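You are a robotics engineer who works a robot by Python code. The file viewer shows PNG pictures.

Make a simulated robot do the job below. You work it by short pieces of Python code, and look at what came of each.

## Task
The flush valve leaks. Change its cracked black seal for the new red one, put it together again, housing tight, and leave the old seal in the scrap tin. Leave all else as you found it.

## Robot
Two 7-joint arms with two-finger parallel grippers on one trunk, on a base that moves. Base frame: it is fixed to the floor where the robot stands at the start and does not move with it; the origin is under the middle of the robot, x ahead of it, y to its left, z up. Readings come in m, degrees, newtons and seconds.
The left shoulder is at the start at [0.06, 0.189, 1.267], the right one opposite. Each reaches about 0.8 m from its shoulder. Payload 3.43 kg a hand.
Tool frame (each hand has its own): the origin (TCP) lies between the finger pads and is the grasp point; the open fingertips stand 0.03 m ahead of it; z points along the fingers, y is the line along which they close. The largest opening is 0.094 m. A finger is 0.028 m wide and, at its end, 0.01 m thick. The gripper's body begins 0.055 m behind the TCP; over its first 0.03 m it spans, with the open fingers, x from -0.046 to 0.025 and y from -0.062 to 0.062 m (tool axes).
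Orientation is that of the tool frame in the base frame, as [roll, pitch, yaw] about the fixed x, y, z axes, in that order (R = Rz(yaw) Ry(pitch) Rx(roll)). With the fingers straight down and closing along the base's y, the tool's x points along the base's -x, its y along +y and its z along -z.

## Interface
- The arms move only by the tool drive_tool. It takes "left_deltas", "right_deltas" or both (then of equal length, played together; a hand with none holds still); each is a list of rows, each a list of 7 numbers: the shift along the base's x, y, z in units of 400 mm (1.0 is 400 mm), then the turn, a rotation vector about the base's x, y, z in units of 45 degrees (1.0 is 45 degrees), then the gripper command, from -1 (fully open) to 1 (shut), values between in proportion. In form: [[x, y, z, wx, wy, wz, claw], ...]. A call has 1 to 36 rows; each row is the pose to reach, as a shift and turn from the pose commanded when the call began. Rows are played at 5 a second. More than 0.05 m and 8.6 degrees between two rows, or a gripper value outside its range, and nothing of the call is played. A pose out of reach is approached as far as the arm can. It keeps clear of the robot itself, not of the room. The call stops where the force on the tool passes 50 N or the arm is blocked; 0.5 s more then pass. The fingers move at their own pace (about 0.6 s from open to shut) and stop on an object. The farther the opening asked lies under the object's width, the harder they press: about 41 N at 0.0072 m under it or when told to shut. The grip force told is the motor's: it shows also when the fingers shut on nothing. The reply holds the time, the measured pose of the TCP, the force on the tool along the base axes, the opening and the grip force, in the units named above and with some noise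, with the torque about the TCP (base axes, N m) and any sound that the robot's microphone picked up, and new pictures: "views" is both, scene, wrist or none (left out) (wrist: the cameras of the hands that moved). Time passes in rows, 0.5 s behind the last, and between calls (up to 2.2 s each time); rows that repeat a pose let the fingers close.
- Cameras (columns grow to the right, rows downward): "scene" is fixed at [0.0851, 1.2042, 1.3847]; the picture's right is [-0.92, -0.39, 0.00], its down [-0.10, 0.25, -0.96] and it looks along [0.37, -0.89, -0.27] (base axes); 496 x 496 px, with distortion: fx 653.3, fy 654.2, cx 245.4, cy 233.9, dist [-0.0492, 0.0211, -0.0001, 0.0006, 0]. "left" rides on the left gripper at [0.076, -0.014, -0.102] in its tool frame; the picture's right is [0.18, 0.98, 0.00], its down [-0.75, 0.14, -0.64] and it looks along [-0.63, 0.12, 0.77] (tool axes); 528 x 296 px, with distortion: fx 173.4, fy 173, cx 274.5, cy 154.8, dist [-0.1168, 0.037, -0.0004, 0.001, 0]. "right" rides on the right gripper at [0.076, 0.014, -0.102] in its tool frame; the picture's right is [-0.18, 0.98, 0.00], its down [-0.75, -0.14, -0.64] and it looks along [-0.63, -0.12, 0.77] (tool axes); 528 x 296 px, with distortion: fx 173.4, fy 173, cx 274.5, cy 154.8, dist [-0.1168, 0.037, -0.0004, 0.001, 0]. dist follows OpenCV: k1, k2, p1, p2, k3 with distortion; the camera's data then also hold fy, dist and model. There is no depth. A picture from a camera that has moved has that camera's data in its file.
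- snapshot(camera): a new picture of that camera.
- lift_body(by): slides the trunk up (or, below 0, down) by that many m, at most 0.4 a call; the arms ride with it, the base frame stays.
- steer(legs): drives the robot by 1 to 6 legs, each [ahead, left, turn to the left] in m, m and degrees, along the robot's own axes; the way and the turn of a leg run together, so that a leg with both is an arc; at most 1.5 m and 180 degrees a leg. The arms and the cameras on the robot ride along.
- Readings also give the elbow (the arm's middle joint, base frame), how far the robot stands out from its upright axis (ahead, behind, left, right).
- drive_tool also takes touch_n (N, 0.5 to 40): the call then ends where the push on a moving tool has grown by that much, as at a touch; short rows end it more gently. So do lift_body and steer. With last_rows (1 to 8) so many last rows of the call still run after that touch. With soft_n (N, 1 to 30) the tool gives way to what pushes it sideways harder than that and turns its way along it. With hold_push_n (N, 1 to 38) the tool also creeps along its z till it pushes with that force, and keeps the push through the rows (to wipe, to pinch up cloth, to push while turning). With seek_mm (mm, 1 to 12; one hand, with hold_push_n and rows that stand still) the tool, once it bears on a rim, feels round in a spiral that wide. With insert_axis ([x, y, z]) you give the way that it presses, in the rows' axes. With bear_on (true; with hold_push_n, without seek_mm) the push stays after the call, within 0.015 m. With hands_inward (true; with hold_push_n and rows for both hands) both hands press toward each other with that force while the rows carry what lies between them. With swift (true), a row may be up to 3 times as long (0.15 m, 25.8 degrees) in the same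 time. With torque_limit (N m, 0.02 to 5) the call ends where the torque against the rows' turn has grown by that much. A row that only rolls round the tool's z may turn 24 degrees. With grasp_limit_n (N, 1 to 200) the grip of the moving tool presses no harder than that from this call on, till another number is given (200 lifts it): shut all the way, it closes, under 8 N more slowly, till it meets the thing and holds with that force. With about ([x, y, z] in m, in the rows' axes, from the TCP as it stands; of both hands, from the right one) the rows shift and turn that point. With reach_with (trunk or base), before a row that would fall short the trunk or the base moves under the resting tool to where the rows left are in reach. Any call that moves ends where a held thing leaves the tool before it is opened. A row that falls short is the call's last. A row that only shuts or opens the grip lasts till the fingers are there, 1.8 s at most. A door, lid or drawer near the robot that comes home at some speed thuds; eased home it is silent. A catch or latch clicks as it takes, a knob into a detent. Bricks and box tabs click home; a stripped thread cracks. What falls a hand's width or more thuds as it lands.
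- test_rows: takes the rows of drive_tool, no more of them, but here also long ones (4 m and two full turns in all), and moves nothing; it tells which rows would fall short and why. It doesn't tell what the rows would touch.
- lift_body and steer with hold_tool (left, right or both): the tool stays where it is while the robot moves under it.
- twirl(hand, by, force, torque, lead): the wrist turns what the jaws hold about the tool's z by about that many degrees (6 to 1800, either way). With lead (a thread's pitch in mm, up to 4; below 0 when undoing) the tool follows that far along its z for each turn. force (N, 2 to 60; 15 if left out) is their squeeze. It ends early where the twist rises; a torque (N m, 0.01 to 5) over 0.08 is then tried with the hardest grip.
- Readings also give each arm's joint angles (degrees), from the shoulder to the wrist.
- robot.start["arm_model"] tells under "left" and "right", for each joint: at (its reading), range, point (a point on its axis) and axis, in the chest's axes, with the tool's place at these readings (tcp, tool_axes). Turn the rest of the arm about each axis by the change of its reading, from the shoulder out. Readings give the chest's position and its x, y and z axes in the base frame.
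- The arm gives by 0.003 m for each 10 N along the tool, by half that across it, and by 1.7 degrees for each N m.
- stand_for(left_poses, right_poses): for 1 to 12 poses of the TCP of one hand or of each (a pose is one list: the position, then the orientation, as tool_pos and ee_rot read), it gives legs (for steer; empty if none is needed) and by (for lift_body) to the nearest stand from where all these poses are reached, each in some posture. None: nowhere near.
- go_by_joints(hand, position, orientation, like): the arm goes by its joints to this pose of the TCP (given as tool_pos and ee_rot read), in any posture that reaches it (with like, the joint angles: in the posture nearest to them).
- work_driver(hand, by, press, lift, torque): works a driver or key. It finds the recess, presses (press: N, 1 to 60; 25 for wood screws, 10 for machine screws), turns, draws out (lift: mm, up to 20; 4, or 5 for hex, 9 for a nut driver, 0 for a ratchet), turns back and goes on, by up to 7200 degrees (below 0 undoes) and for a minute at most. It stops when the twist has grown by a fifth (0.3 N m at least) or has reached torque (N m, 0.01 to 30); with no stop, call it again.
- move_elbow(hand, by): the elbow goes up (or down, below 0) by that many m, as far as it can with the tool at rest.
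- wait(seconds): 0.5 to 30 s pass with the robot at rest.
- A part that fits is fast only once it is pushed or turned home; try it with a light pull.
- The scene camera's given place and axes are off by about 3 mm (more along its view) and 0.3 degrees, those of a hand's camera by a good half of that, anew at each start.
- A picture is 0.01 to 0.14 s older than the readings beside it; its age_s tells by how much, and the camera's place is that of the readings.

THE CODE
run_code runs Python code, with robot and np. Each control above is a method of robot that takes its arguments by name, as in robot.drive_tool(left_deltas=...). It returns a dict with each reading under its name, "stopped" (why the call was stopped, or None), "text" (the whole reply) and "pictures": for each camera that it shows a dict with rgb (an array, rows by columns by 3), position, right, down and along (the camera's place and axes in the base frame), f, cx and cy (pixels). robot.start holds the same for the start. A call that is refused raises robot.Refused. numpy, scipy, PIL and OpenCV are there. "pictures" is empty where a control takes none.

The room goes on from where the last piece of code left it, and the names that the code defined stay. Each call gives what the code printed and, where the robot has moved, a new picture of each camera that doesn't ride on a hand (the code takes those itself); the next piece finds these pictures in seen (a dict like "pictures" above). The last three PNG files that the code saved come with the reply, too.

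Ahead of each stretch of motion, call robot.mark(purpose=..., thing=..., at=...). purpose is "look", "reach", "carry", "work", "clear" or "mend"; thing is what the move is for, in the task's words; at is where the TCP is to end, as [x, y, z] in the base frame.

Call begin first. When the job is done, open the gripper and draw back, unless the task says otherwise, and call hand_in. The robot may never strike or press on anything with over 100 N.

Request:
begin()

```text
The code runs in /workdir/runs/start0.
time: 0.0
left_tool_pos: [0.3433, 0.0734, 1.2486]
left_ee_rot: [179.9, 0.0, -180.0]
left_wrist_force: [-0.9, 0.7, -0.1]
left_ft_torque: [0.01, -0.02, 0.0]
left_finger_gap: 0.0938
left_grip_force: 0.1
left_joint angles: [-22.3, 4.7, 0.7, 119.6, 0.0, 55.0, 22.3]
left_elbow: [0.118, 0.166, 1.579]
right_tool_pos: [0.3441, -0.2265, 1.2152]
right_ee_rot: [179.9, 0.0, 179.9]
right_wrist_force: [0.0, -0.3, 0.1]
right_ft_torque: [0.0, -0.01, 0.03]
right_finger_gap: 0.0939
right_grip_force: 0.1
right_joint angles: [7.7, -2.5, 15.0, 118.9, 0.0, 48.5, -7.8]
right_elbow: [0.1207, -0.1992, 1.5766]
trunk travel left (down, up): [-0.839, 0.151]
robot x, y, heading: [0.0006, 0.0025, 0.2]
stands out: [0.393, 0.23, 0.274, 0.29]
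chest position: [0.0003, 0.0003, 1.2678]
chest axes: [[1.0, 0.0, -0.0008], [0.0, 1.0, 0.0004], [0.0008, -0.0004, 1.0]]
at 0 s; pictures: scene
```

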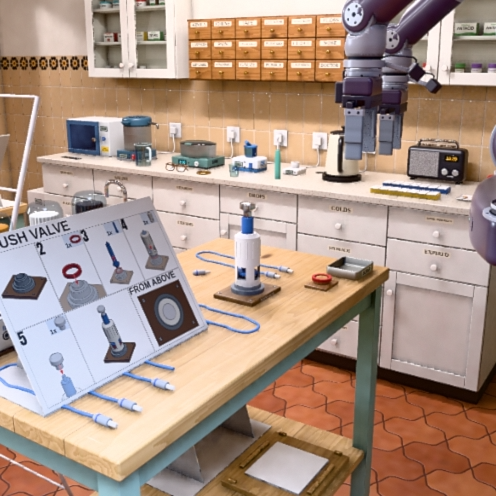

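```python
from PIL import Image
import cv2, json
print(robot.start.keys())
def save(p,name,scale=1,crop=None):
    im=Image.fromarray(p['rgb'] if isinstance(p,dict) else p)
    if crop: im=im.crop(crop)
    if scale!=1: im=im.resize((int(im.width*scale),int(im.height*scale)),Image.LANCZOS)
    im.save(name)
s=robot.snapshot(camera='scene')
print(s.keys(), s['text'])
S0=s['pictures']['scene']
print({k:v for k,v in S0.items() if k!='rgb'})
L0=robot.snapshot(camera='left')['pictures']['left']
R0=robot.snapshot(camera='right')['pictures']['right']
save(S0,'s.png',4,(0,180,250,430))
save(L0,'l.png',2);save(R0,'r.png',2)
print(robot.start['arm_model'])
```

```text
dict_keys(['stopped', 'text', 'time', 'left_tool_pos', 'left_ee_rot', 'left_wrist_force', 'left_ft_torque', 'left_finger_gap', 'left_grip_force', 'left_joint angles', 'left_elbow', 'right_tool_pos', 'right_ee_rot', 'right_wrist_force', 'right_ft_torque', 'right_finger_gap', 'right_grip_force', 'right_joint angles', 'right_elbow', 'trunk travel left (down, up)', 'robot x, y, heading', 'stands out', 'chest position', 'chest axes', 'pictures', 'arm_model'])
dict_keys(['stopped', 'text', 'taken', 'pictures']) taken
{'position': array([0.0851, 1.2042, 1.3847]), 'right': array([-0.9222, -0.3868,  0.    ]), 'down': array([-0.1034,  0.2466, -0.9636]), 'along': array([ 0.3727, -0.8886, -0.2674]), 'f': 653.3, 'cx': 245.4, 'cy': 233.9, 'fy': 654.2, 'dist': array([-0.0492,  0.0211, -0.0001,  0.0006,  0.    ]), 'model': 'radial', 'age_s': 0.101}
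{'left': {'at': [-22.26, 4.73, 0.71, 119.55, 0.0, 55.01, 22.26], 'range': [[-129.0, 129.0], [-18.0, 155.0], [-26.0, 95.0], [2.0, 147.0], [-164.0, 164.0], [-115.0, 55.0], [-172.0, 172.0]], 'point': [[0.0591, 0.1892, -0.0996], [0.059, 0.1893, 0.0004], [0.071, 0.1844, 0.1586], [0.1168, 0.1657, 0.3134], [0.2008, 0.1313, 0.2923], [0.3404, 0.0741, 0.1869], [0.3404, 0.0741, 0.1169]], 'axis': [[-0.0008, 0.0004, 1.0], [0.3788, 0.9255, 0.0], [0.3788, 0.9255, 0.0], [0.3788, 0.9255, 0.0], [-0.7586, 0.3105, 0.5728], [0.3788, 0.9255, 0.0], [-0.0008, 0.0003, 1.0]], 'slides': [False, False, False, False, False, False, False], 'tcp': [0.3405, 0.0741, -0.0181], 'tool_axes': [[-1.0, 0.0, -0.0008], [0.0, 1.0, -0.0003], [0.0008, -0.0003, -1.0]]}, 'right': {'at': [7.73, -2.52, 15.02, 118.94, 0.05, 48.54, -7.8], 'range': [[-129.0, 129.0], [-18.0, 155.0], [-26.0, 95.0], [2.0, 147.0], [-164.0, 164.0], [-115.0, 55.0], [-172.0, 172.0]], 'point': [[0.0591, -0.1884, -0.0995], [0.059, -0.1884, 0.0005], [0.052, -0.1874, 0.1591], [0.1194, -0.1965, 0.3067], [0.2065, -0.2083, 0.2755], [0.3432, -0.2269, 0.1538], [0.3433, -0.2269, 0.0838]], 'axis': [[0.0008, -0.0004, -1.0], [0.1344, 0.9909, -0.0002], [0.1344, 0.9909, -0.0002], [0.1344, 0.9909, -0.0002], [0.7434, -0.101, -0.6612], [0.135, 0.9908, 0.0004], [0.0012, 0.0002, -1.0]], 'slides': [False, False, False, False, False, False, False], 'tcp': [0.3435, -0.2269, -0.0512], 'tool_axes': [[-1.0, -0.0006, -0.0012], [-0.0006, 1.0, 0.0002], [0.0012, 0.0002, -1.0]]}}
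at 0 s; pictures: s.png, l.png, r.png
```

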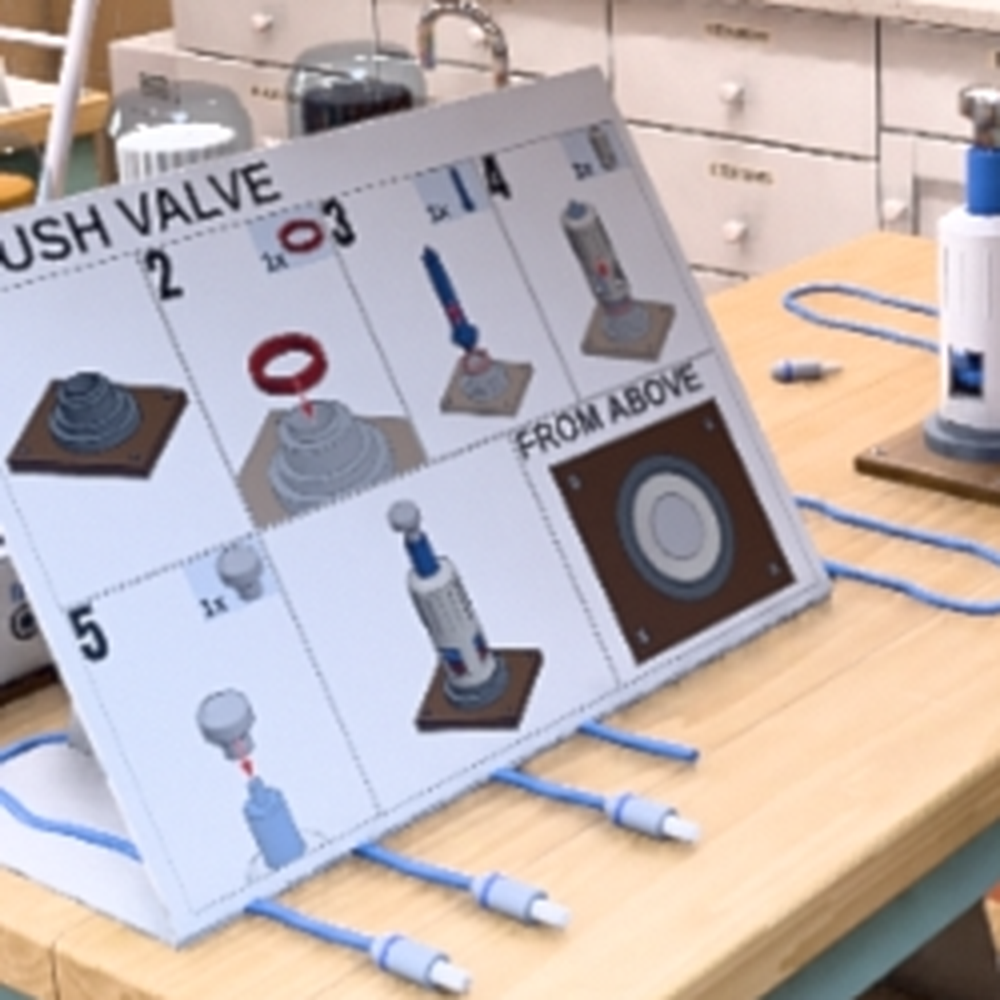

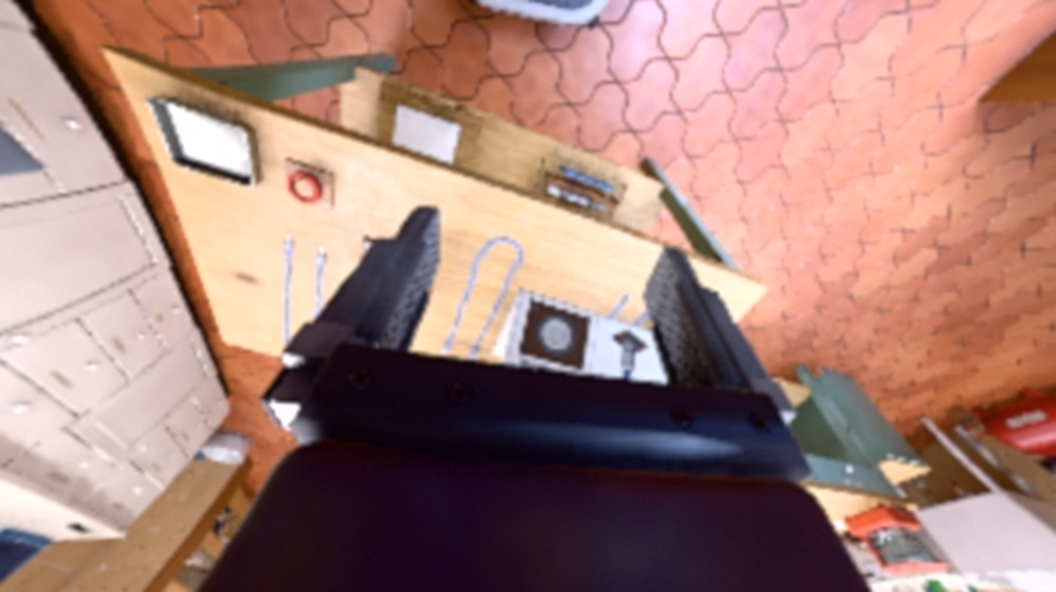

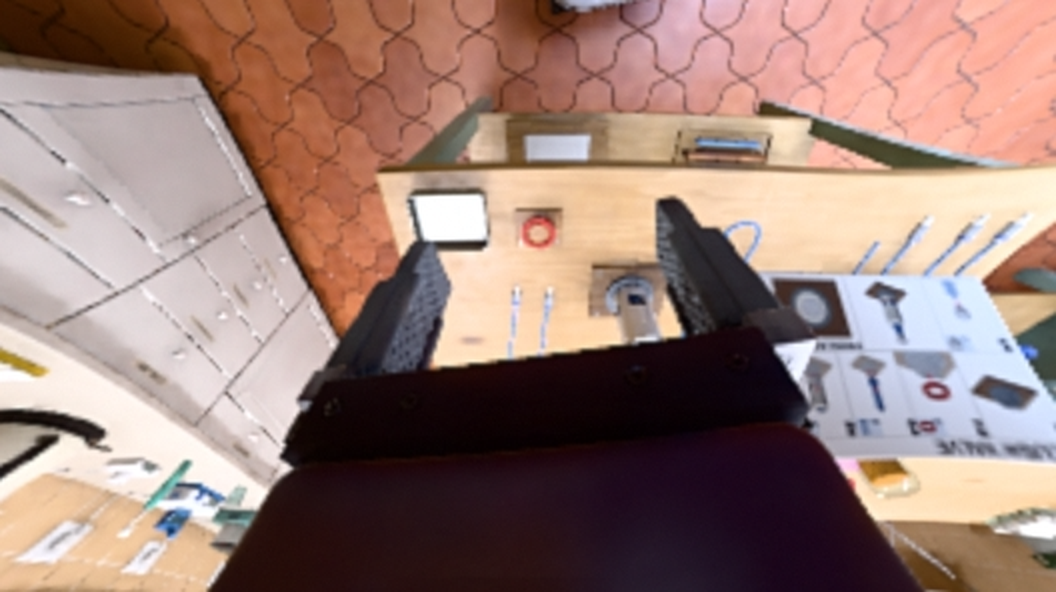

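```python
def avg(cam,n=8):
    ps=[robot.snapshot(camera=cam)['pictures'][cam] for _ in range(n)]
    p=dict(ps[-1]); p['rgb']=np.mean([q['rgb'].astype(float) for q in ps],0).round().astype(np.uint8); return p
S0=avg('scene',12)
R0=avg('right',6);L0=avg('left',6)
save(S0,'s.png',7,(195,190,335,320))
save(S0,'s2.png',7,(280,240,400,310))
save(S0,'s3.png',8,(50,200,180,320))
```

```text
at 0 s; pictures: s.png, s2.png, s3.png
```

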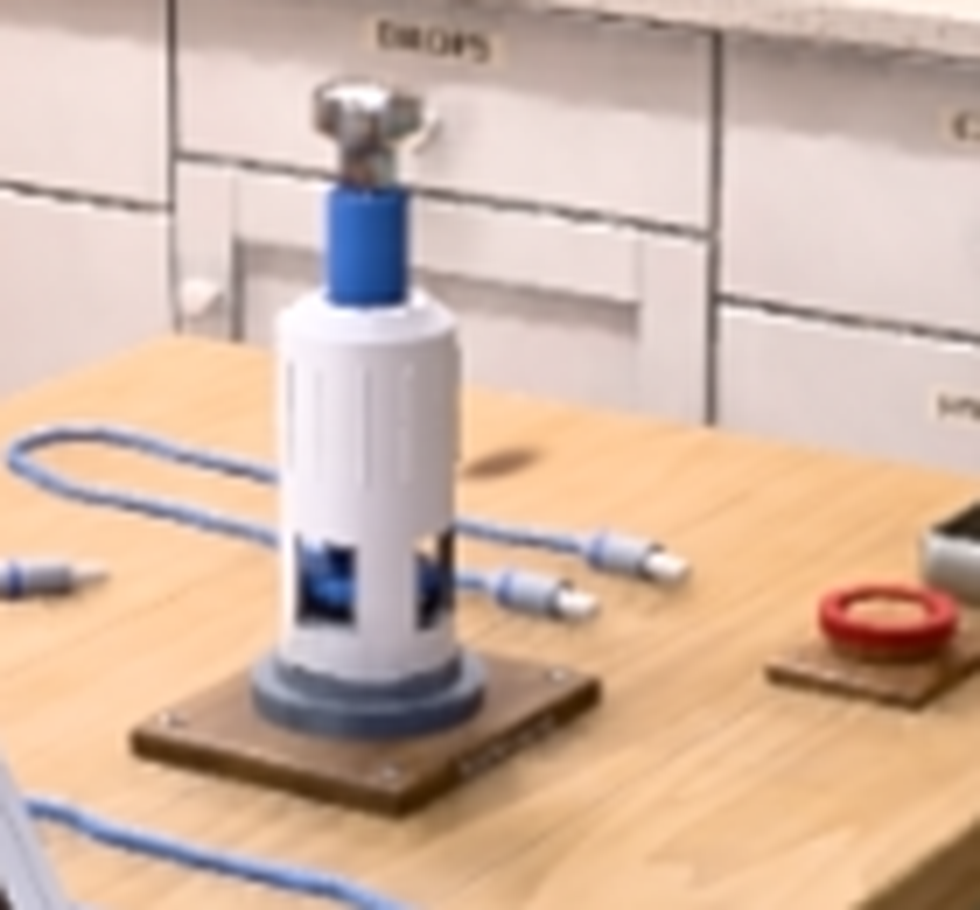

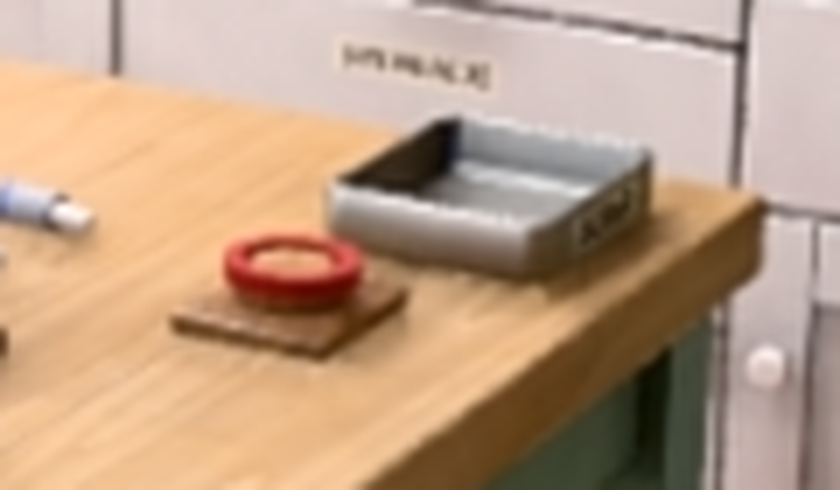

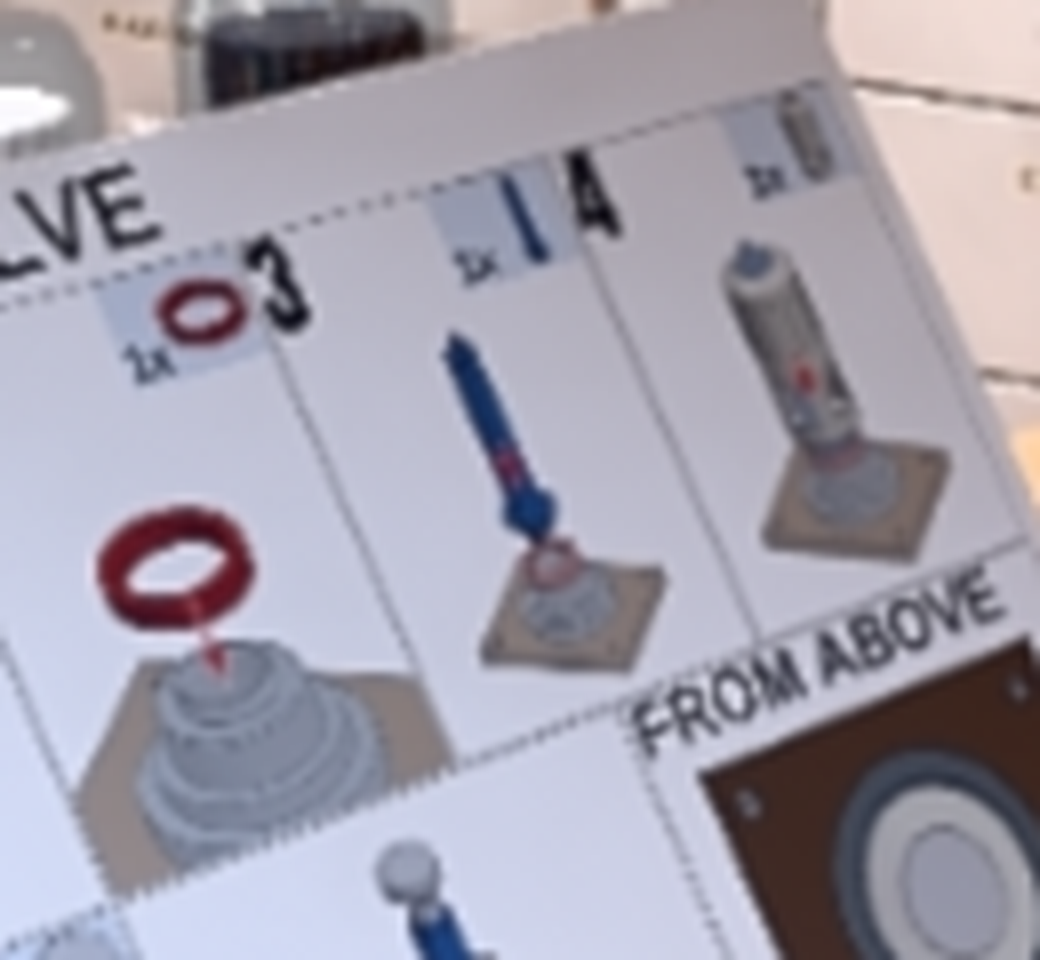

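```python
save(S0,'s.png',7,(0,290,150,420))
save(R0,'r.png',5,(190,80,380,200))
save(R0,'r2.png',6,(370,120,528,240))
for k in ('position','right','down','along'): print(k,R0[k],L0[k])
```

```text
position [ 0.268  -0.2146  1.3161] [0.266 0.06  1.349]
right [0.1833 0.983  0.0016] [-0.185   0.9827  0.0011]
down [ 0.7542 -0.1417  0.6412] [0.7541 0.1413 0.6415]
along [ 0.6306 -0.1164 -0.7673] [ 0.6303  0.1195 -0.7671]
at 0 s; pictures: s.png, r.png, r2.png
```

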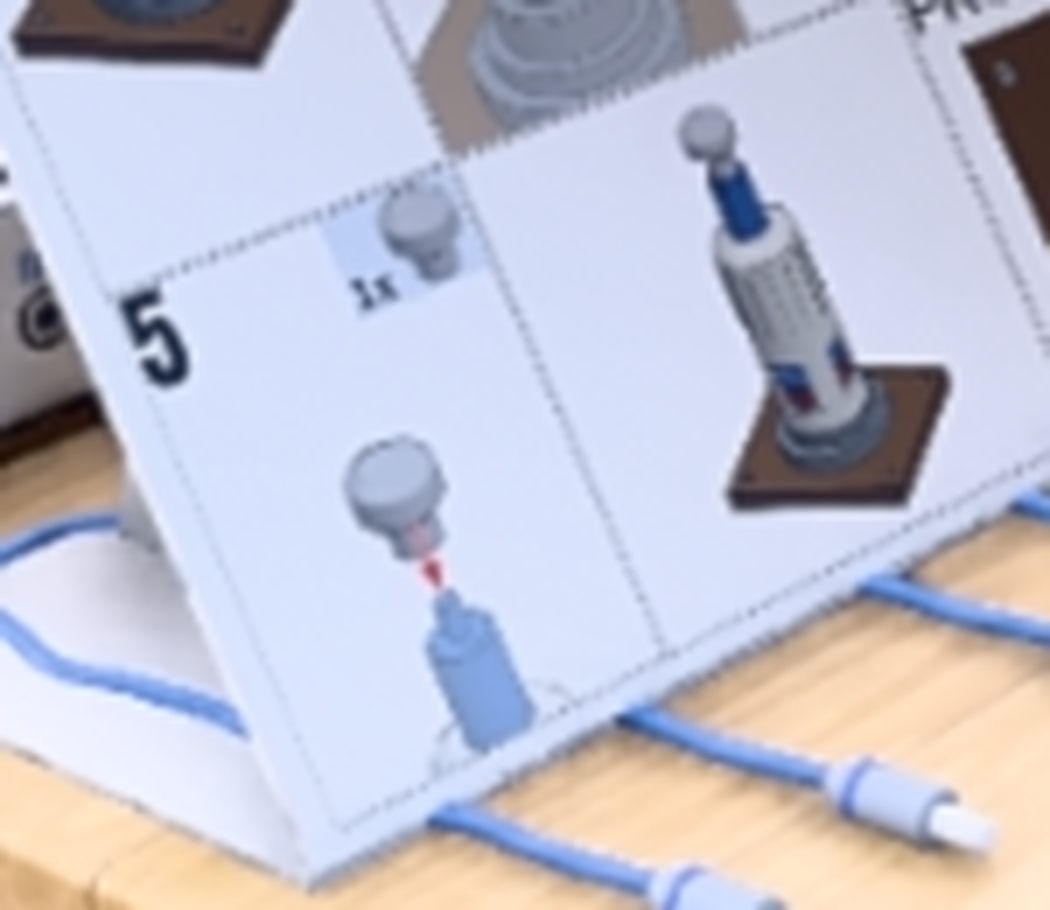

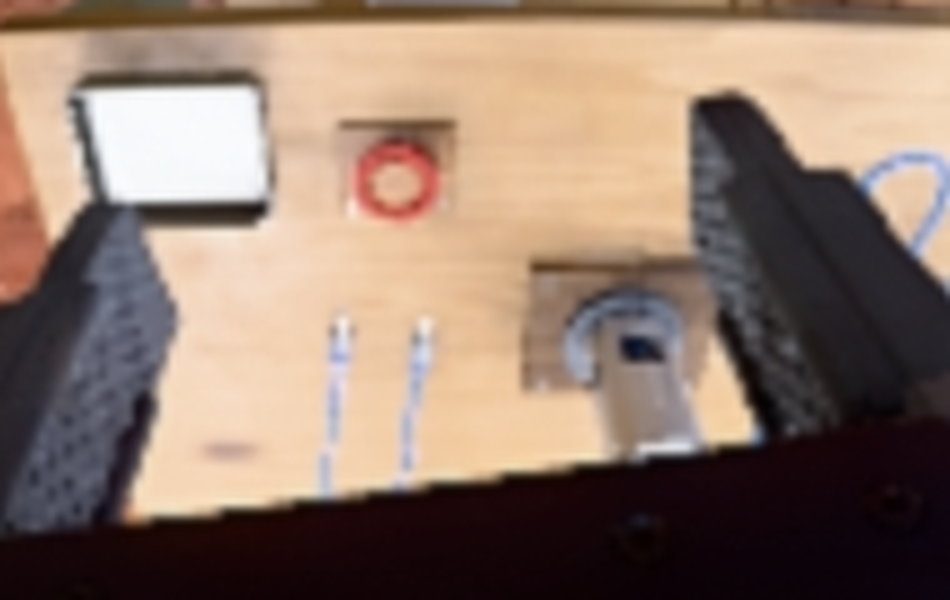

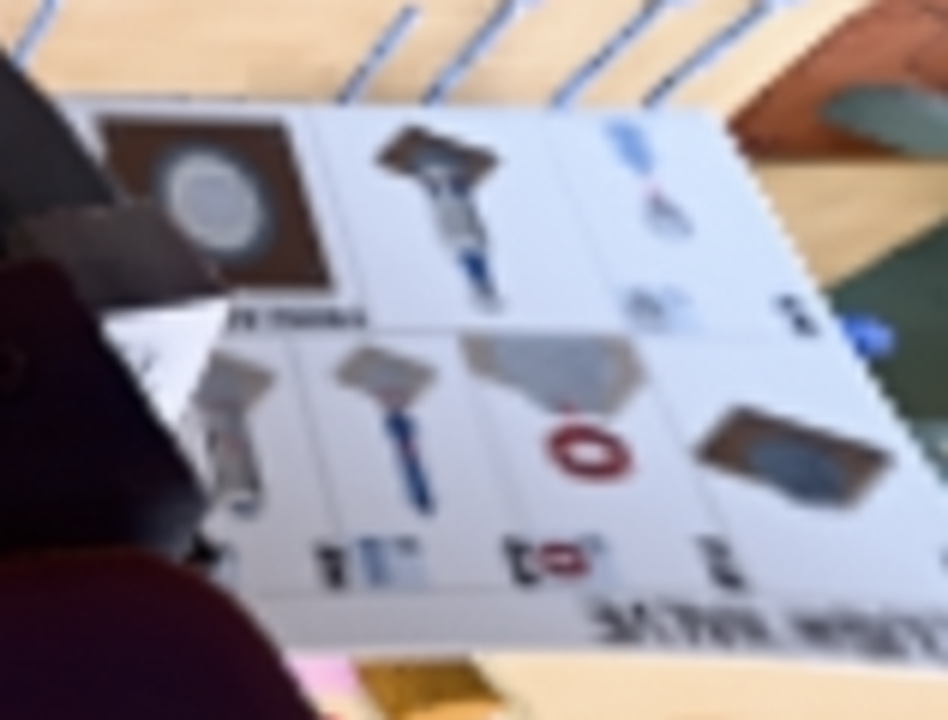

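```python
def K(p): return np.array([[p['f'],0,p['cx']],[0,p.get('fy',p['f']),p['cy']],[0,0,1.]])
def Rc(p): return np.array([p['right'],p['down'],p['along']],float)
def ray(p,u,v):
    x=cv2.undistortPointsIter(np.array([[[u,v]]],float),K(p),np.array(p['dist'],float),None,None,(3,100,1e-9))[0,0]
    d=Rc(p).T@np.array([x[0],x[1],1]); return np.array(p['position'],float),d/np.linalg.norm(d)
def proj(p,X):
    X=np.atleast_2d(np.array(X,float)); c=(X-p['position'])@Rc(p).T
    return cv2.projectPoints(c,np.zeros(3),np.zeros(3),K(p),np.array(p['dist'],float))[0][:,0]
def tri(*obs):
    A=np.zeros((3,3));b=np.zeros(3);rs=[ray(*o) for o in obs]
    for o,d in rs: M=np.eye(3)-np.outer(d,d);A+=M;b+=M@o
    X=np.linalg.solve(A,b); return X,[round(np.linalg.norm((np.eye(3)-np.outer(d,d))@(X-o)),4) for o,d in rs]
def onz(p,u,v,z):
    o,d=ray(p,u,v); return o+d*(z-o[2])/d[2]
def c2(u,v,sc,x0,y0): return (x0+(u+.5)/sc-.5,y0+(v+.5)/sc-.5)
np.set_printoptions(precision=4,suppress=True)
sA=lambda u,v:c2(u,v,7,195,190); sB=lambda u,v:c2(u,v,7,280,240); rA=lambda u,v:c2(u,v,5,190,80)
print('red',tri((S0,*sB(293,258)),(R0,*rA(397,182)),(L0,152.5,93)))
print('plate corner near-right',tri((S0,*sA(600,678)),(R0,*rA(531,268))))
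print('plug1',tri((S0,*sA(688,570)),(R0,*rA(343,317)),(L0,144.5,118)))
print('plug2',tri((S0,*sA(598,605)),(R0,*rA(424,318)),(L0,161,125)))
print('table corner',tri((S0,*sB(765,200)),(R0,189,86),(L0,52,24)))
print('knot',tri((S0,*sA(497,464)),(R0,*rA(230,451)),(L0,122,138.5)))
save(L0,'l.png',5,(60,30,260,190))
```

```text
red (array([ 0.501 , -0.2725,  0.8525]), [np.float64(0.001), np.float64(0.002), np.float64(0.0018)])
plate corner near-right (array([ 0.5829, -0.2019,  0.8394]), [np.float64(0.0005), np.float64(0.0005)])
plug1 (array([ 0.5994, -0.3314,  0.8385]), [np.float64(0.0045), np.float64(0.0008), np.float64(0.0052)])
plug2 (array([ 0.6147, -0.2768,  0.8393]), [np.float64(0.0036), np.float64(0.0046), np.float64(0.0082)])
table corner (array([ 0.375 , -0.4828,  0.8269]), [np.float64(0.0014), np.float64(0.0022), np.float64(0.0036)])
knot (array([ 0.7197, -0.4574,  0.8276]), [np.float64(0.0011), np.float64(0.002), np.float64(0.003)])
at 0 s; pictures: l.png
```

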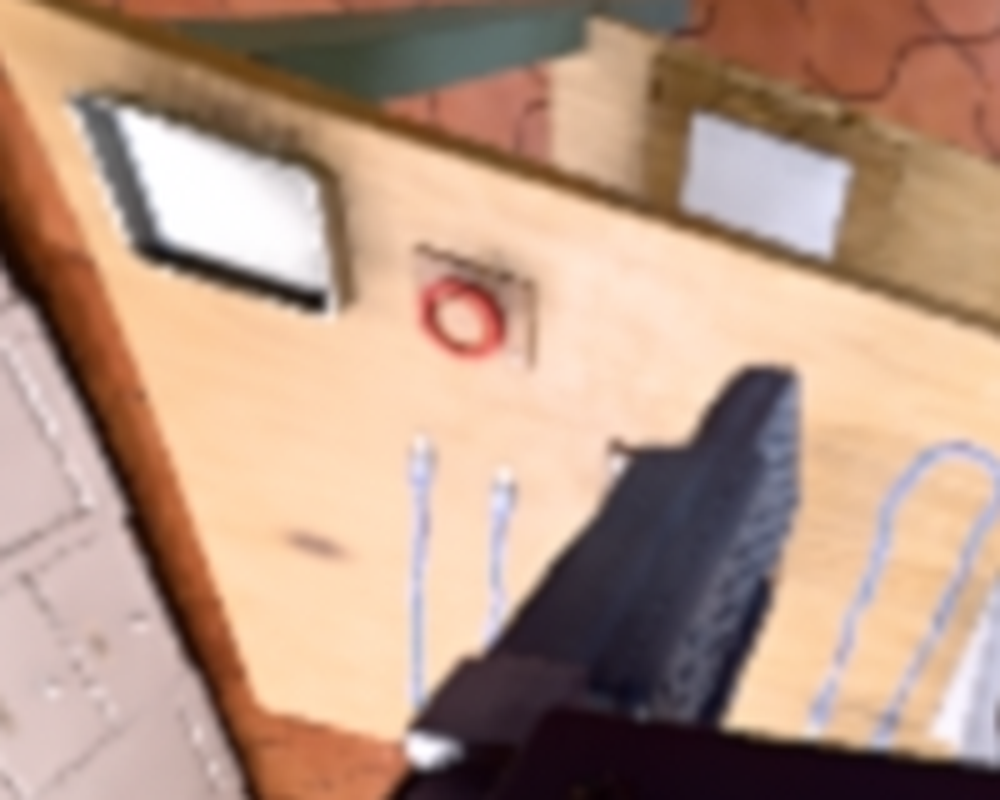

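```python
zt=0.827
for n,(u,v) in dict(left=(133,737),front=(402,792),right=(600,678)).items(): print(n,onz(S0,*sA(u,v),0.839))
for n,(u,v) in dict(left=(133,755),front=(402,815),right=(600,698)).items(): print(n,onz(S0,*sA(u,v),zt))
print('screws',[onz(S0,*sA(u,v),0.840) for u,v in [(172,719),(388,772),(556,675)]])
print('R', [onz(R0,*rA(u,v),0.839) for u,v in [(531,268),(522,391),(542,385),(626,345)]])
C=(onz(S0,*sA(133,737),0.839)+onz(S0,*sA(600,678),0.839))/2; print(C)
def onaxis(p,u,v,C):
    o,d=ray(p,u,v); t=((C[:2]-o[:2])@d[:2])/(d[:2]@d[:2]); return o+t*d
for n,(u,v) in dict(knobtop=(368,98),knobL=(313,108),knobR=(424,108),knobbot=(368,128),neckL=(340,160),neckR=(397,160),tubeL=(328,192),tubeR=(409,192),tubebL=(328,298),housTL=(277,328),housTR=(459,328),housBL=(281,660),housBR=(457,660),flL=(252,690),flR=(486,690),flbL=(252,712),winT=(368,528),winB=(368,608)).items(): print(n,onaxis(S0,*sA(u,v),C))
print('tin',[onz(S0,*sB(u,v),0.857) for u,v in [(330,183),(530,222),(653,150),(455,118)]])
print('tin R',[onz(R0,*rA(u,v),0.857) for u,v in [(70,92),(262,78),(272,222),(110,225)]])
print('tin b',[onz(S0,*sB(u,v),zt) for u,v in [(330,235),(530,277),(653,200)]])
print('stand',[onz(S0,*sB(u,v),zt) for u,v in [(172,333),(322,358),(408,303)]])
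Cr=np.array([0.501,-0.2725,0.85])
print('red',[onaxis(S0,*sB(u,v),Cr) for u,v in [(224,258),(364,258),(224,283),(293,258)]])
```

```text
left [ 0.7084 -0.0892  0.839 ]
front [ 0.6067 -0.0779  0.839 ]
right [ 0.5838 -0.2035  0.839 ]
left [ 0.7148 -0.1023  0.827 ]
front [ 0.6104 -0.0873  0.827 ]
right [ 0.5879 -0.2153  0.827 ]
screws [array([ 0.7024, -0.1073,  0.84  ]), array([ 0.6166, -0.0902,  0.84  ]), array([ 0.598 , -0.1979,  0.84  ])]
R [array([ 0.5826, -0.202 ,  0.839 ]), array([ 0.6873, -0.2198,  0.839 ]), array([ 0.6842, -0.2048,  0.839 ]), array([ 0.6583, -0.1431,  0.839 ])]
[ 0.6461 -0.1464  0.839 ]
knobtop [ 0.6471 -0.146   1.051 ]
knobL [ 0.6636 -0.1388  1.0477]
knobR [ 0.63   -0.1528  1.0477]
knobbot [ 0.647  -0.146   1.0409]
neckL [ 0.6555 -0.1424  1.0301]
neckR [ 0.6382 -0.1496  1.0301]
tubeL [ 0.6592 -0.1408  1.0193]
tubeR [ 0.6345 -0.1511  1.0193]
tubebL [ 0.6592 -0.1408  0.9831]
housTL [ 0.6747 -0.1338  0.9729]
housTR [ 0.6189 -0.157   0.973 ]
housBL [ 0.6739 -0.1341  0.8561]
housBR [ 0.6188 -0.157   0.8562]
flL [ 0.6829 -0.1299  0.8455]
flR [ 0.6095 -0.1604  0.8456]
flbL [ 0.6829 -0.1299  0.8376]
winT [ 0.647 -0.146  0.903]
winB [ 0.6469 -0.146   0.8746]
tin [array([ 0.5096, -0.3485,  0.857 ]), array([ 0.4311, -0.3331,  0.857 ]), array([ 0.4082, -0.4335,  0.857 ]), array([ 0.4871, -0.4439,  0.857 ])]
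tin R [array([ 0.4066, -0.44  ,  0.857 ]), array([ 0.4212, -0.3323,  0.857 ]), array([ 0.5088, -0.3526,  0.857 ]), array([ 0.4911, -0.4514,  0.857 ])]
tin b [array([ 0.5166, -0.3767,  0.827 ]), array([ 0.436 , -0.3592,  0.827 ]), array([ 0.4132, -0.4645,  0.827 ])]
stand [array([ 0.5387, -0.2523,  0.827 ]), array([ 0.4828, -0.2484,  0.827 ]), array([ 0.4699, -0.3148,  0.827 ])]
red [array([ 0.5244, -0.2655,  0.8526]), array([ 0.4772, -0.2788,  0.8547]), array([ 0.5241, -0.2656,  0.8433]), array([ 0.5012, -0.2724,  0.8535])]
at 0 s; pictures: none, as the robot has not moved
```

```python
from scipy.spatial.transform import Rotation as Rot
print('edge',[onz(S0,u,v,zt) for u,v in [(389,269),(300,338),(200,413),(122,468)]])
print('edgeR',[onz(R0,u,v,zt) for u,v in [(190,86),(260,84),(400,85),(520,85)]])
print('sheet',[onz(S0,u,v,zt) for u,v in [(208,329),(44,417)]])
print('cable loop',[onz(S0,u,v,zt+.003) for u,v in [(258,324),(247,332),(243,316),(200,305),(208,322)]])
print('shelf',tri((R0,241,56),(L0,170,36)),tri((R0,405,59),(L0,331,90)))
for z in (0.05,0.15,0.25,0.35): print(z,[onz(L0,u,v,z) for u,v in [(240,2),(270,10),(292,11),(303,2)]],[onz(R0,u,v,z) for u,v in [(277,5),(310,1)]])
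save(L0,'l.png',4,(150,0,400,150));save(R0,'r.png',3,(180,0,528,120))
def down(yaw): return [180,0,yaw]
def eul(R): return list(Rot.from_matrix(R).as_euler('xyz',degrees=True))
def side(az,camup=True,tilt=0):
    a=np.radians(az);t=np.radians(tilt); z=np.array([np.cos(a)*np.cos(t),np.sin(a)*np.cos(t),-np.sin(t)]); y=np.array([np.sin(a),-np.cos(a),0])*(1 if camup else -1); x=np.cross(y,z); return np.array([x,y,z]).T
print(side(0))
rp=[[0.646,-0.146,z]+down(180) for z in (1.17,0.98,0.9)]+[[0.501,-0.2725,0.87]+down(180),[0.46,-0.39,0.88]+down(180)]
for cu in (True,False):
  for az in (-30,-60):
    lp=[[0.646,-0.146,z]+eul(side(az,cu)) for z in (1.0,1.07)]
    print(cu,az,robot.stand_for(left_poses=lp,right_poses=rp)['text'])
```

```text
edge [array([ 0.3716, -0.4739,  0.827 ]), array([0.4548, 0.0362, 0.827 ]), array([0.5133, 0.3724, 0.827 ]), array([0.5486, 0.5459, 0.827 ])]
edgeR [array([ 0.3735, -0.4789,  0.827 ]), array([ 0.4098, -0.2814,  0.827 ]), array([0.4774, 0.1167, 0.827 ]), array([0.5424, 0.4551, 0.827 ])]
sheet [array([0.6467, 0.068 , 0.827 ]), array([0.7368, 0.4818, 0.827 ])]
cable loop [array([0.5572, 0.0094, 0.83  ]), array([0.5629, 0.0566, 0.83  ]), array([ 0.6036, -0.0185,  0.83  ]), array([ 0.7194, -0.0399,  0.83  ]), array([0.6598, 0.041 , 0.83  ])]
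shelf (array([ 0.3863, -0.3824,  0.4753]), [np.float64(0.0122), np.float64(0.0122)]) (array([0.5576, 0.4709, 0.2919]), [np.float64(0.0014), np.float64(0.0014)])
0.05 [array([ 0.2175, -0.1552,  0.05  ]), array([0.2249, 0.0254, 0.05  ]), array([0.2051, 0.1561, 0.05  ]), array([0.1501, 0.209 , 0.05  ])] [array([ 0.2023, -0.1866,  0.05  ]), array([0.2173, 0.0023, 0.05  ])]
0.15 [array([ 0.2212, -0.1386,  0.15  ]), array([0.228, 0.028, 0.15 ]), array([0.2098, 0.1487, 0.15  ]), array([0.159 , 0.1975, 0.15  ])] [array([ 0.2075, -0.1888,  0.15  ]), array([ 0.2213, -0.0148,  0.15  ])]
0.25 [array([ 0.225, -0.122,  0.25 ]), array([0.2312, 0.0307, 0.25  ]), array([0.2144, 0.1413, 0.25  ]), array([0.168 , 0.1861, 0.25  ])] [array([ 0.2127, -0.191 ,  0.25  ]), array([ 0.2253, -0.0319,  0.25  ])]
0.35 [array([ 0.2287, -0.1055,  0.35  ]), array([0.2344, 0.0334, 0.35  ]), array([0.2191, 0.1339, 0.35  ]), array([0.1769, 0.1746, 0.35  ])] [array([ 0.2179, -0.1932,  0.35  ]), array([ 0.2293, -0.0491,  0.35  ])]
[[ 0.  0.  1.]
 [ 0. -1.  0.]
 [ 1.  0. -0.]]
solution.py:74: UserWarning: Gimbal lock detected. Setting third angle to zero since it is not possible to uniquely determine all angles.
True -30 legs: [[0.225, 0.075, 0.0]]
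by: 0.0
True -60 legs: [[0.15, 0.0, 0.0]]
by: 0.0
False -30 legs: [[0.15, 0.0, 0.0]]
by: 0.0
False -60 legs: [[0.15, 0.0, 0.0]]
by: 0.0
at 0 s; pictures: scene, l.png, r.png
```

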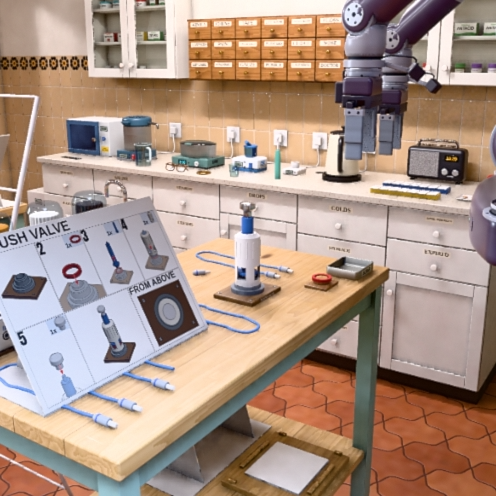

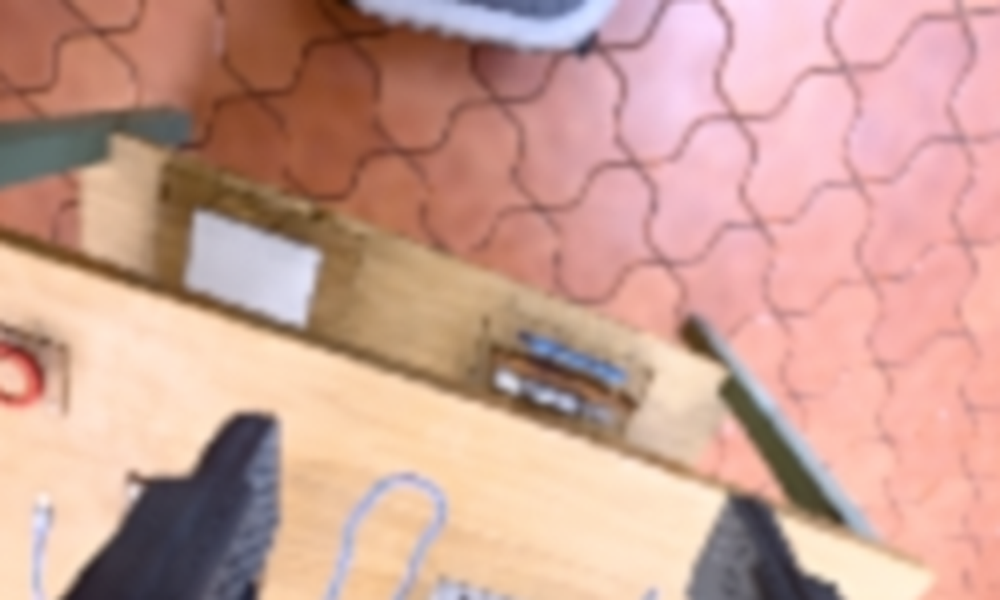

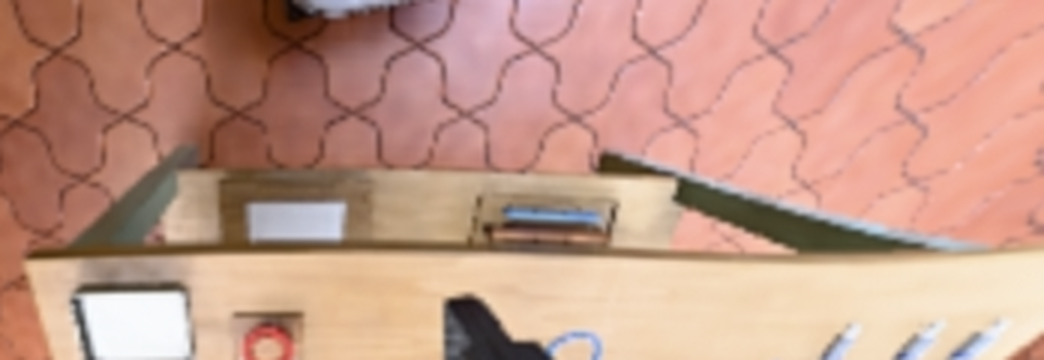

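```python
from scipy.spatial.transform import Slerp
from scipy.optimize import least_squares
import warnings; warnings.filterwarnings('ignore')
AM=robot.start['arm_model']
ST={'r':robot.start}
def upd(r,show=True):
    ST['r']=r
    if show:
        for h in ('left','right'):
            print(h,r[h+'_tool_pos'],r[h+'_ee_rot'],'F',r[h+'_wrist_force'],'T',r[h+'_ft_torque'],'gap',r[h+'_finger_gap'],r[h+'_grip_force'],'q',r[h+'_joint angles'])
        ex=[l for l in r['text'].split('\n') if not l.startswith(('left_','right_','trunk travel','robot x','stands out','chest axes'))]
        print(' | '.join(ex),'| stopped:',r['stopped'])
    return r
def pose(h):
    r=ST['r']; return np.array(r[h+'_tool_pos'],float),Rot.from_euler('xyz',r[h+'_ee_rot'],degrees=True).as_matrix()
def fk(h,q,cp=None,cR=None,pts=False):
    m=AM[h]; T=np.eye(4); P=[]
    for i in range(7):
        p=np.array(m['point'][i]); P.append((T@np.r_[p,1])[:3])
        a=np.array(m['axis'][i]);a=a/np.linalg.norm(a); R=Rot.from_rotvec(a*np.radians(q[i]-m['at'][i])).as_matrix()
        E=np.eye(4);E[:3,:3]=R;E[:3,3]=p-R@p; T=T@E
    if cp is None: cp=np.array(ST['r']['chest position']); cR=np.array(ST['r']['chest axes']).T
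    p=cp+cR@(T@np.r_[m['tcp'],1])[:3]; R=cR@T[:3,:3]@np.array(m['tool_axes']).T
    return (p,R,[cp+cR@x for x in P]) if pts else (p,R)
def ik(h,p,R,q0=None,cp=None,cR=None):
    q0=np.array(ST['r'][h+'_joint angles'] if q0 is None else q0,float); rg=np.array(AM[h]['range'])
    def f(q):
        a,B=fk(h,q,cp,cR); return np.r_[(a-p)*1000,np.degrees(Rot.from_matrix(B@R.T).as_rotvec())*3,(q-q0)*0.002]
    s=least_squares(f,np.clip(q0,rg[:,0]+.01,rg[:,1]-.01),bounds=(rg[:,0],rg[:,1])); return s.x.round(1),round(float(np.linalg.norm(s.fun[:6])),2)
def dn(yaw): return Rot.from_euler('xyz',[180,0,yaw],degrees=True).as_matrix()
cp=np.array([0.164,-0.014,1.2678]);cR=Rot.from_euler('z',-9.5,degrees=True).as_matrix()
for z in (1.2,1.17,1.065,0.98,0.9): print(z,ik('right',np.array([.646,-.146,z]),dn(180),cp=cp,cR=cR))
print(ik('right',np.array([.501,-.2725,.875]),dn(180),cp=cp,cR=cR),ik('right',np.array([.46,-.39,.875]),dn(180),cp=cp,cR=cR))
for az in (-35,-45,-60): 
    for d in (0,0.1):
        R=side(az,False); print(az,d,ik('left',np.array([.646,-.146,1.0])-d*R[:,2],R,cp=cp,cR=cR))
robot.mark(purpose='reach',thing='flush valve',at=[0.466,-0.294,1.215])
r=upd(robot.steer(legs=[[0.165,0,-9.5]]))
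print(r['robot x, y, heading'],r['stands out'])
R1=avg('right',4);L1=avg('left',4)
save(R1,'r.png',2);save(L1,'l.png',2)
```

```text
1.2 (array([-17.4,  38.9, -12.3,  95.9,   0. ,  55. ,   7.9]), 8.14)
1.17 (array([-17.4,  36.6,   0.5,  88. ,   0. ,  55. ,   7.9]), 0.0)
1.065 (array([-17.5,  41.3,  13.8,  83.6,   0.1,  41.3,   7.9]), 0.0)
0.98 (array([-17.5,  51.7,  16.2,  79.6,   0.1,  32.5,   7.9]), 0.0)
0.9 (array([-17.5,  64.2,  16.1,  72.7,   0.1,  27.1,   7.9]), 0.0)
(array([ 2. , 50.3, 34.3, 95.9, -3.2, -0.4, -8.3]), 0.0) (array([ 24.4,  53.3,  29. ,  97.8, -13.1,  -0. , -20.8]), 0.0)
-35 0 (array([-30.9,  62.3,  40.7,  82.8,   5.5, -95.7,   0.6]), 0.0)
-35 0.1 (array([ -33.7,   53.2,   61.4,   85.7,    8.8, -110.1,    3. ]), 0.0)
-45 0 (array([-24. ,  62.1,  41.1,  82. , -11.5, -95.1,  -1. ]), 0.0)
-45 0.1 (array([ -18.3,   52.6,   62. ,   84.6,  -18.1, -108.3,   -5.9]), 0.0)
-60 0 (array([-14.9,  65.7,  34.3,  82.4, -35.7, -91.9,  -1.4]), 0.0)
-60 0.1 (array([ -1.1,  59.9,  46.2,  88.8, -50.4, -99.6, -11.4]), 0.0)
left [0.5164, 0.0003, 1.247] [179.8, -0.2, 170.3] F [-0.6, -0.4, 0.2] T [0.0, 0.0, 0.0] gap 0.0938 0.1 q [-22.2, 4.8, 0.7, 119.5, 0.0, 55.1, 22.2]
right [0.4696, -0.2951, 1.2148] [179.9, -0.1, 170.4] F [0.1, -0.1, 0.1] T [-0.04, -0.02, 0.02] gap 0.0939 0.0 q [7.7, -2.4, 15.0, 118.9, 0.1, 48.6, -7.8]
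time: 2.0 | chest position: [0.1669, -0.0138, 1.2672] | stopped: None
[0.1622, -0.0156, -9.4] [0.395, 0.262, 0.274, 0.29]
at 2 s; pictures: scene, r.png, l.png
```

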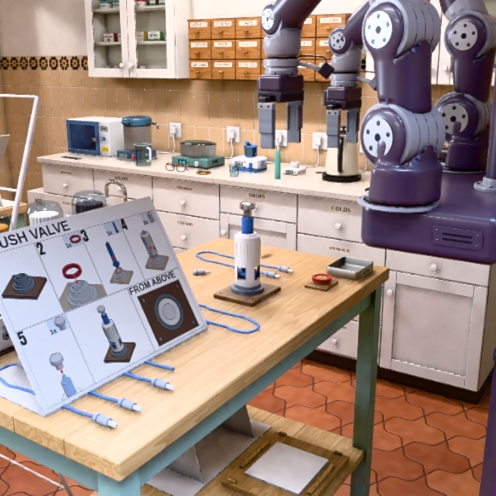

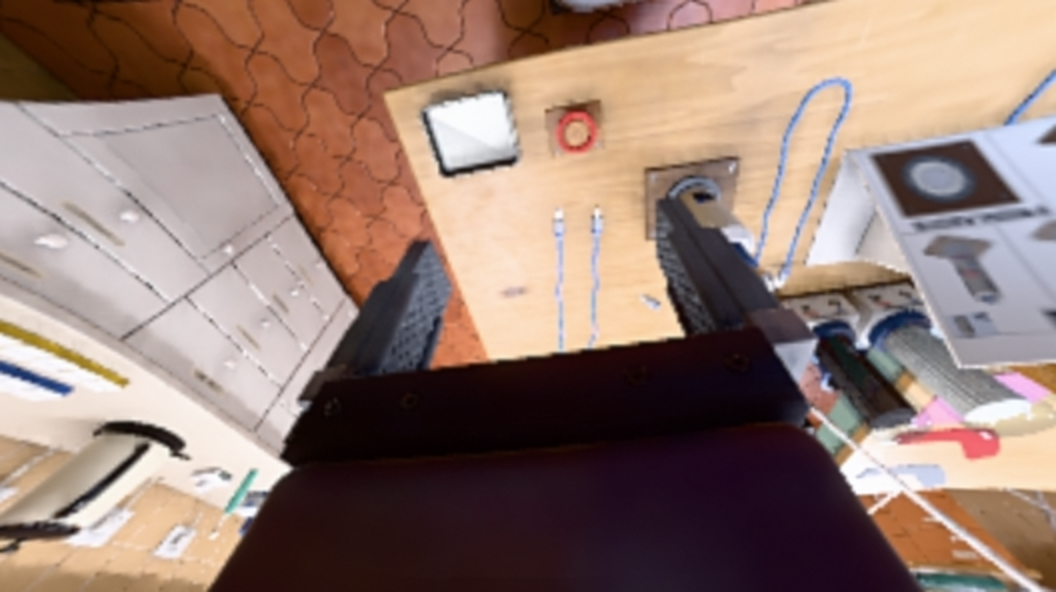

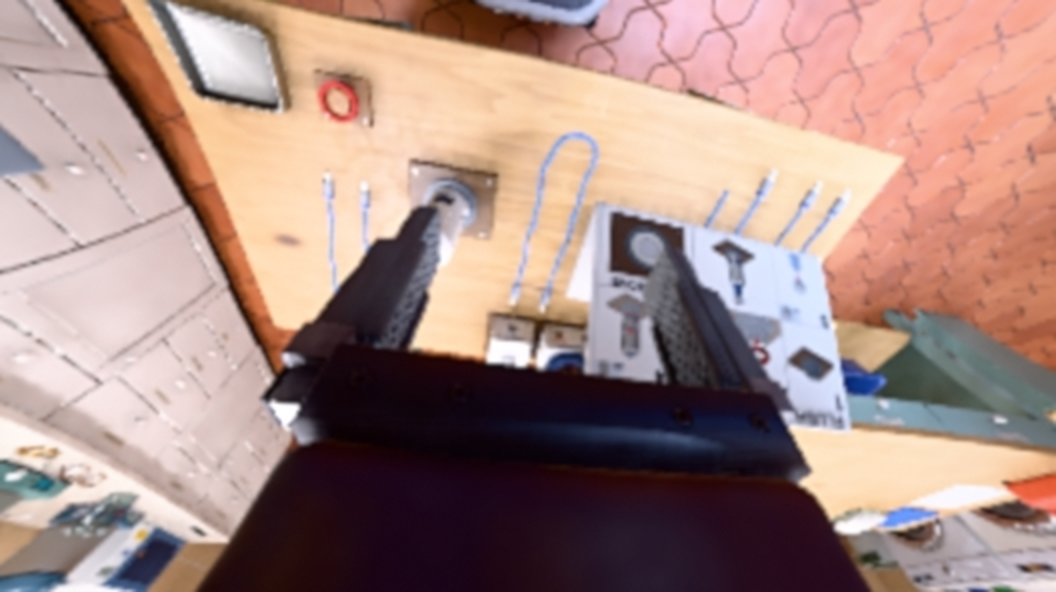

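```python
from scipy.interpolate import PchipInterpolator, CubicSpline
from scipy.spatial import cKDTree
GAP={'left':0.094,'right':0.094}
def claw(g): return float(np.clip(1-2*g/0.094,-1,1))
def dense(h,wps,p0=None,R0=None,N=400):
    """wps: list of (pos,R or None,gap or None); smooth path through them"""
    p,R=pose(h)
    if p0 is not None: p=np.array(p0,float)
    if R0 is not None: R=R0
    P=[p];Rv=[np.zeros(3)];G=[GAP[h]]
    for w in wps:
        P.append(np.array(w[0],float))
        Rv.append(Rv[-1] if w[1] is None else Rot.from_matrix(w[1]@R.T).as_rotvec() if np.ndim(w[1])==2 else np.radians(w[1]))
        G.append(G[-1] if w[2] is None else w[2])
    P=np.array(P)-p;Rv=np.array(Rv);G=np.array(G)
    d=np.maximum(np.maximum(np.linalg.norm(np.diff(P,axis=0),axis=1)/0.04,np.degrees(np.linalg.norm(np.diff(Rv,axis=0),axis=1))/7.5),0.3)
    s=np.r_[0,np.cumsum(d)];t=np.linspace(0,s[-1],N)
    return p,R,PchipInterpolator(s,P)(t),PchipInterpolator(s,Rv)(t),np.interp(t,s,G)
def mkrows(h,wps,v=0.036,w=7.0,n=None,p0=None,R0=None,minn=3):
    p,R,P,Rv,G=dense(h,wps,p0,R0)
    c=np.r_[0,np.cumsum(np.maximum(np.maximum(np.linalg.norm(np.diff(P,axis=0),axis=1)/v,np.degrees(np.linalg.norm(np.diff(Rv,axis=0),axis=1))/w),1e-6))]
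    if n is None: n=max(minn,int(np.ceil(c[-1]+2)))
    ra=min(2.0,n/2.); tt=np.linspace(0,n,n*20+1); vel=np.minimum(1,np.minimum(tt,n-tt)/ra); u=np.cumsum(vel);u=(u/u[-1])[20::20]*c[-1]
    rows=[]
    for x in u:
        f=lambda A:np.array([np.interp(x,c,A[:,k]) for k in range(3)])
        rows.append([*(f(P)/0.4),*(np.degrees(f(Rv))/45),claw(np.interp(x,c,G))])
    return [[float(a) for a in r] for r in rows]
def hold(h,n=1,g=None): return [[0,0,0,0,0,0,claw(GAP[h] if g is None else g)] for _ in range(n)]
def pad(rows,n): return rows+[list(rows[-1]) for _ in range(n-len(rows))]
def rowposes(h,rows):
    p,R=pose(h); return [(p+np.array(r[:3])*.4,Rot.from_rotvec(np.radians(np.array(r[3:6])*45)).as_matrix()@R,(1-r[6])*0.047) for r in rows]
def box(x,y,z,st=0.008):
    g=[np.linspace(a,b,max(2,int(abs(b-a)/st)+1)) for a,b in (x,y,z)]; return np.array(np.meshgrid(*g)).reshape(3,-1).T
def handpts(h,p,R,g):
    g=max(g,0); cy=-0.014 if h=='left' else 0.014
    X=np.vstack([box((-.014,.014),(s*g/2,s*(g/2+.012)),(-.055,.03),.004) for s in (1,-1)]+[box((-.046,.025),(-.062,.062),(-.085,-.055)),box((-.05,.045),(-.055,.055),(-.22,-.085),.015),box((.05,.1),(cy-.025,cy+.025),(-.135,-.085))])
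    return p+X@R.T
def clearance(lr,rr):
    return [round(cKDTree(handpts('left',*a)).query(handpts('right',*b))[0].min(),3) for a,b in zip(rowposes('left',lr),rowposes('right',rr))]
def go(left=None,right=None,**kw):
    a={}
    if left and right: n=max(len(left),len(right)); left=pad(left,n);right=pad(right,n)
    if left: a['left_deltas']=left; GAP['left']=(1-left[-1][6])*0.047
    if right: a['right_deltas']=right; GAP['right']=(1-right[-1][6])*0.047
    return upd(robot.drive_tool(**a,**kw))
def overlay(p,circles=(),pts=(),name='o.png',sc=4,crop=None):
    crop=crop or (0,0,p['rgb'].shape[1],p['rgb'].shape[0])
    im=np.array(Image.fromarray(p['rgb']).crop(crop).resize(((crop[2]-crop[0])*sc,(crop[3]-crop[1])*sc),Image.BICUBIC))
    f=lambda uv:((uv-np.array(crop[:2])+.5)*sc-.5)
    for c,rad in circles:
        a=np.linspace(0,2*np.pi,48,endpoint=False); uv=f(proj(p,np.array(c)+rad*np.c_[np.cos(a),np.sin(a),0*a]))
        for q in uv: cv2.circle(im,(int(round(q[0])),int(round(q[1]))),1,(0,255,0),-1)
    for X in pts:
        q=f(proj(p,X))[0]; cv2.drawMarker(im,(int(round(q[0])),int(round(q[1]))),(255,0,255),cv2.MARKER_CROSS,10,1)
    Image.fromarray(im).save(name)
C=np.array([0.646,-0.146])
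cc=lambda z,r:((C[0],C[1],z),r)
overlay(R1,[cc(.846,.04),cc(.973,.03),cc(1.05,.018),((.501,-.2725,.853),.0245)],name='r.png',sc=6,crop=(260,40,410,160))
overlay(L1,[cc(.846,.04),cc(.973,.03),cc(1.05,.018),((.501,-.2725,.853),.0245)],name='l.png',sc=6,crop=(140,30,290,160))
RL=side(-35,False,10); aL=RL[:,2]
lr=mkrows('left',[(np.r_[C,1.002]-0.09*aL,RL,0.06)])
rr=mkrows('right',[(np.r_[C,1.115],dn(155),0.06)],n=len(lr))
print(len(lr),clearance(lr,rr))
print(robot.test_rows(left_deltas=lr,right_deltas=rr)['text'])
```

```text
14 [np.float64(0.169), np.float64(0.154), np.float64(0.132), np.float64(0.11), np.float64(0.089), np.float64(0.071), np.float64(0.063), np.float64(0.051), np.float64(0.047), np.float64(0.053), np.float64(0.061), np.float64(0.067), np.float64(0.068), np.float64(0.069)]
left hand would fall short: row 8, 9, 10, 11, 12, 13, 14 (row 8: joint 2, 7 at its end (1 is at the shoulder); short by 0.009 m and 3.0 degrees; another posture of the arm reaches the last pose; with reach_with the robot looks for a place from which the rows are in reach)
at 2 s; pictures: scene, r.png, l.png
```

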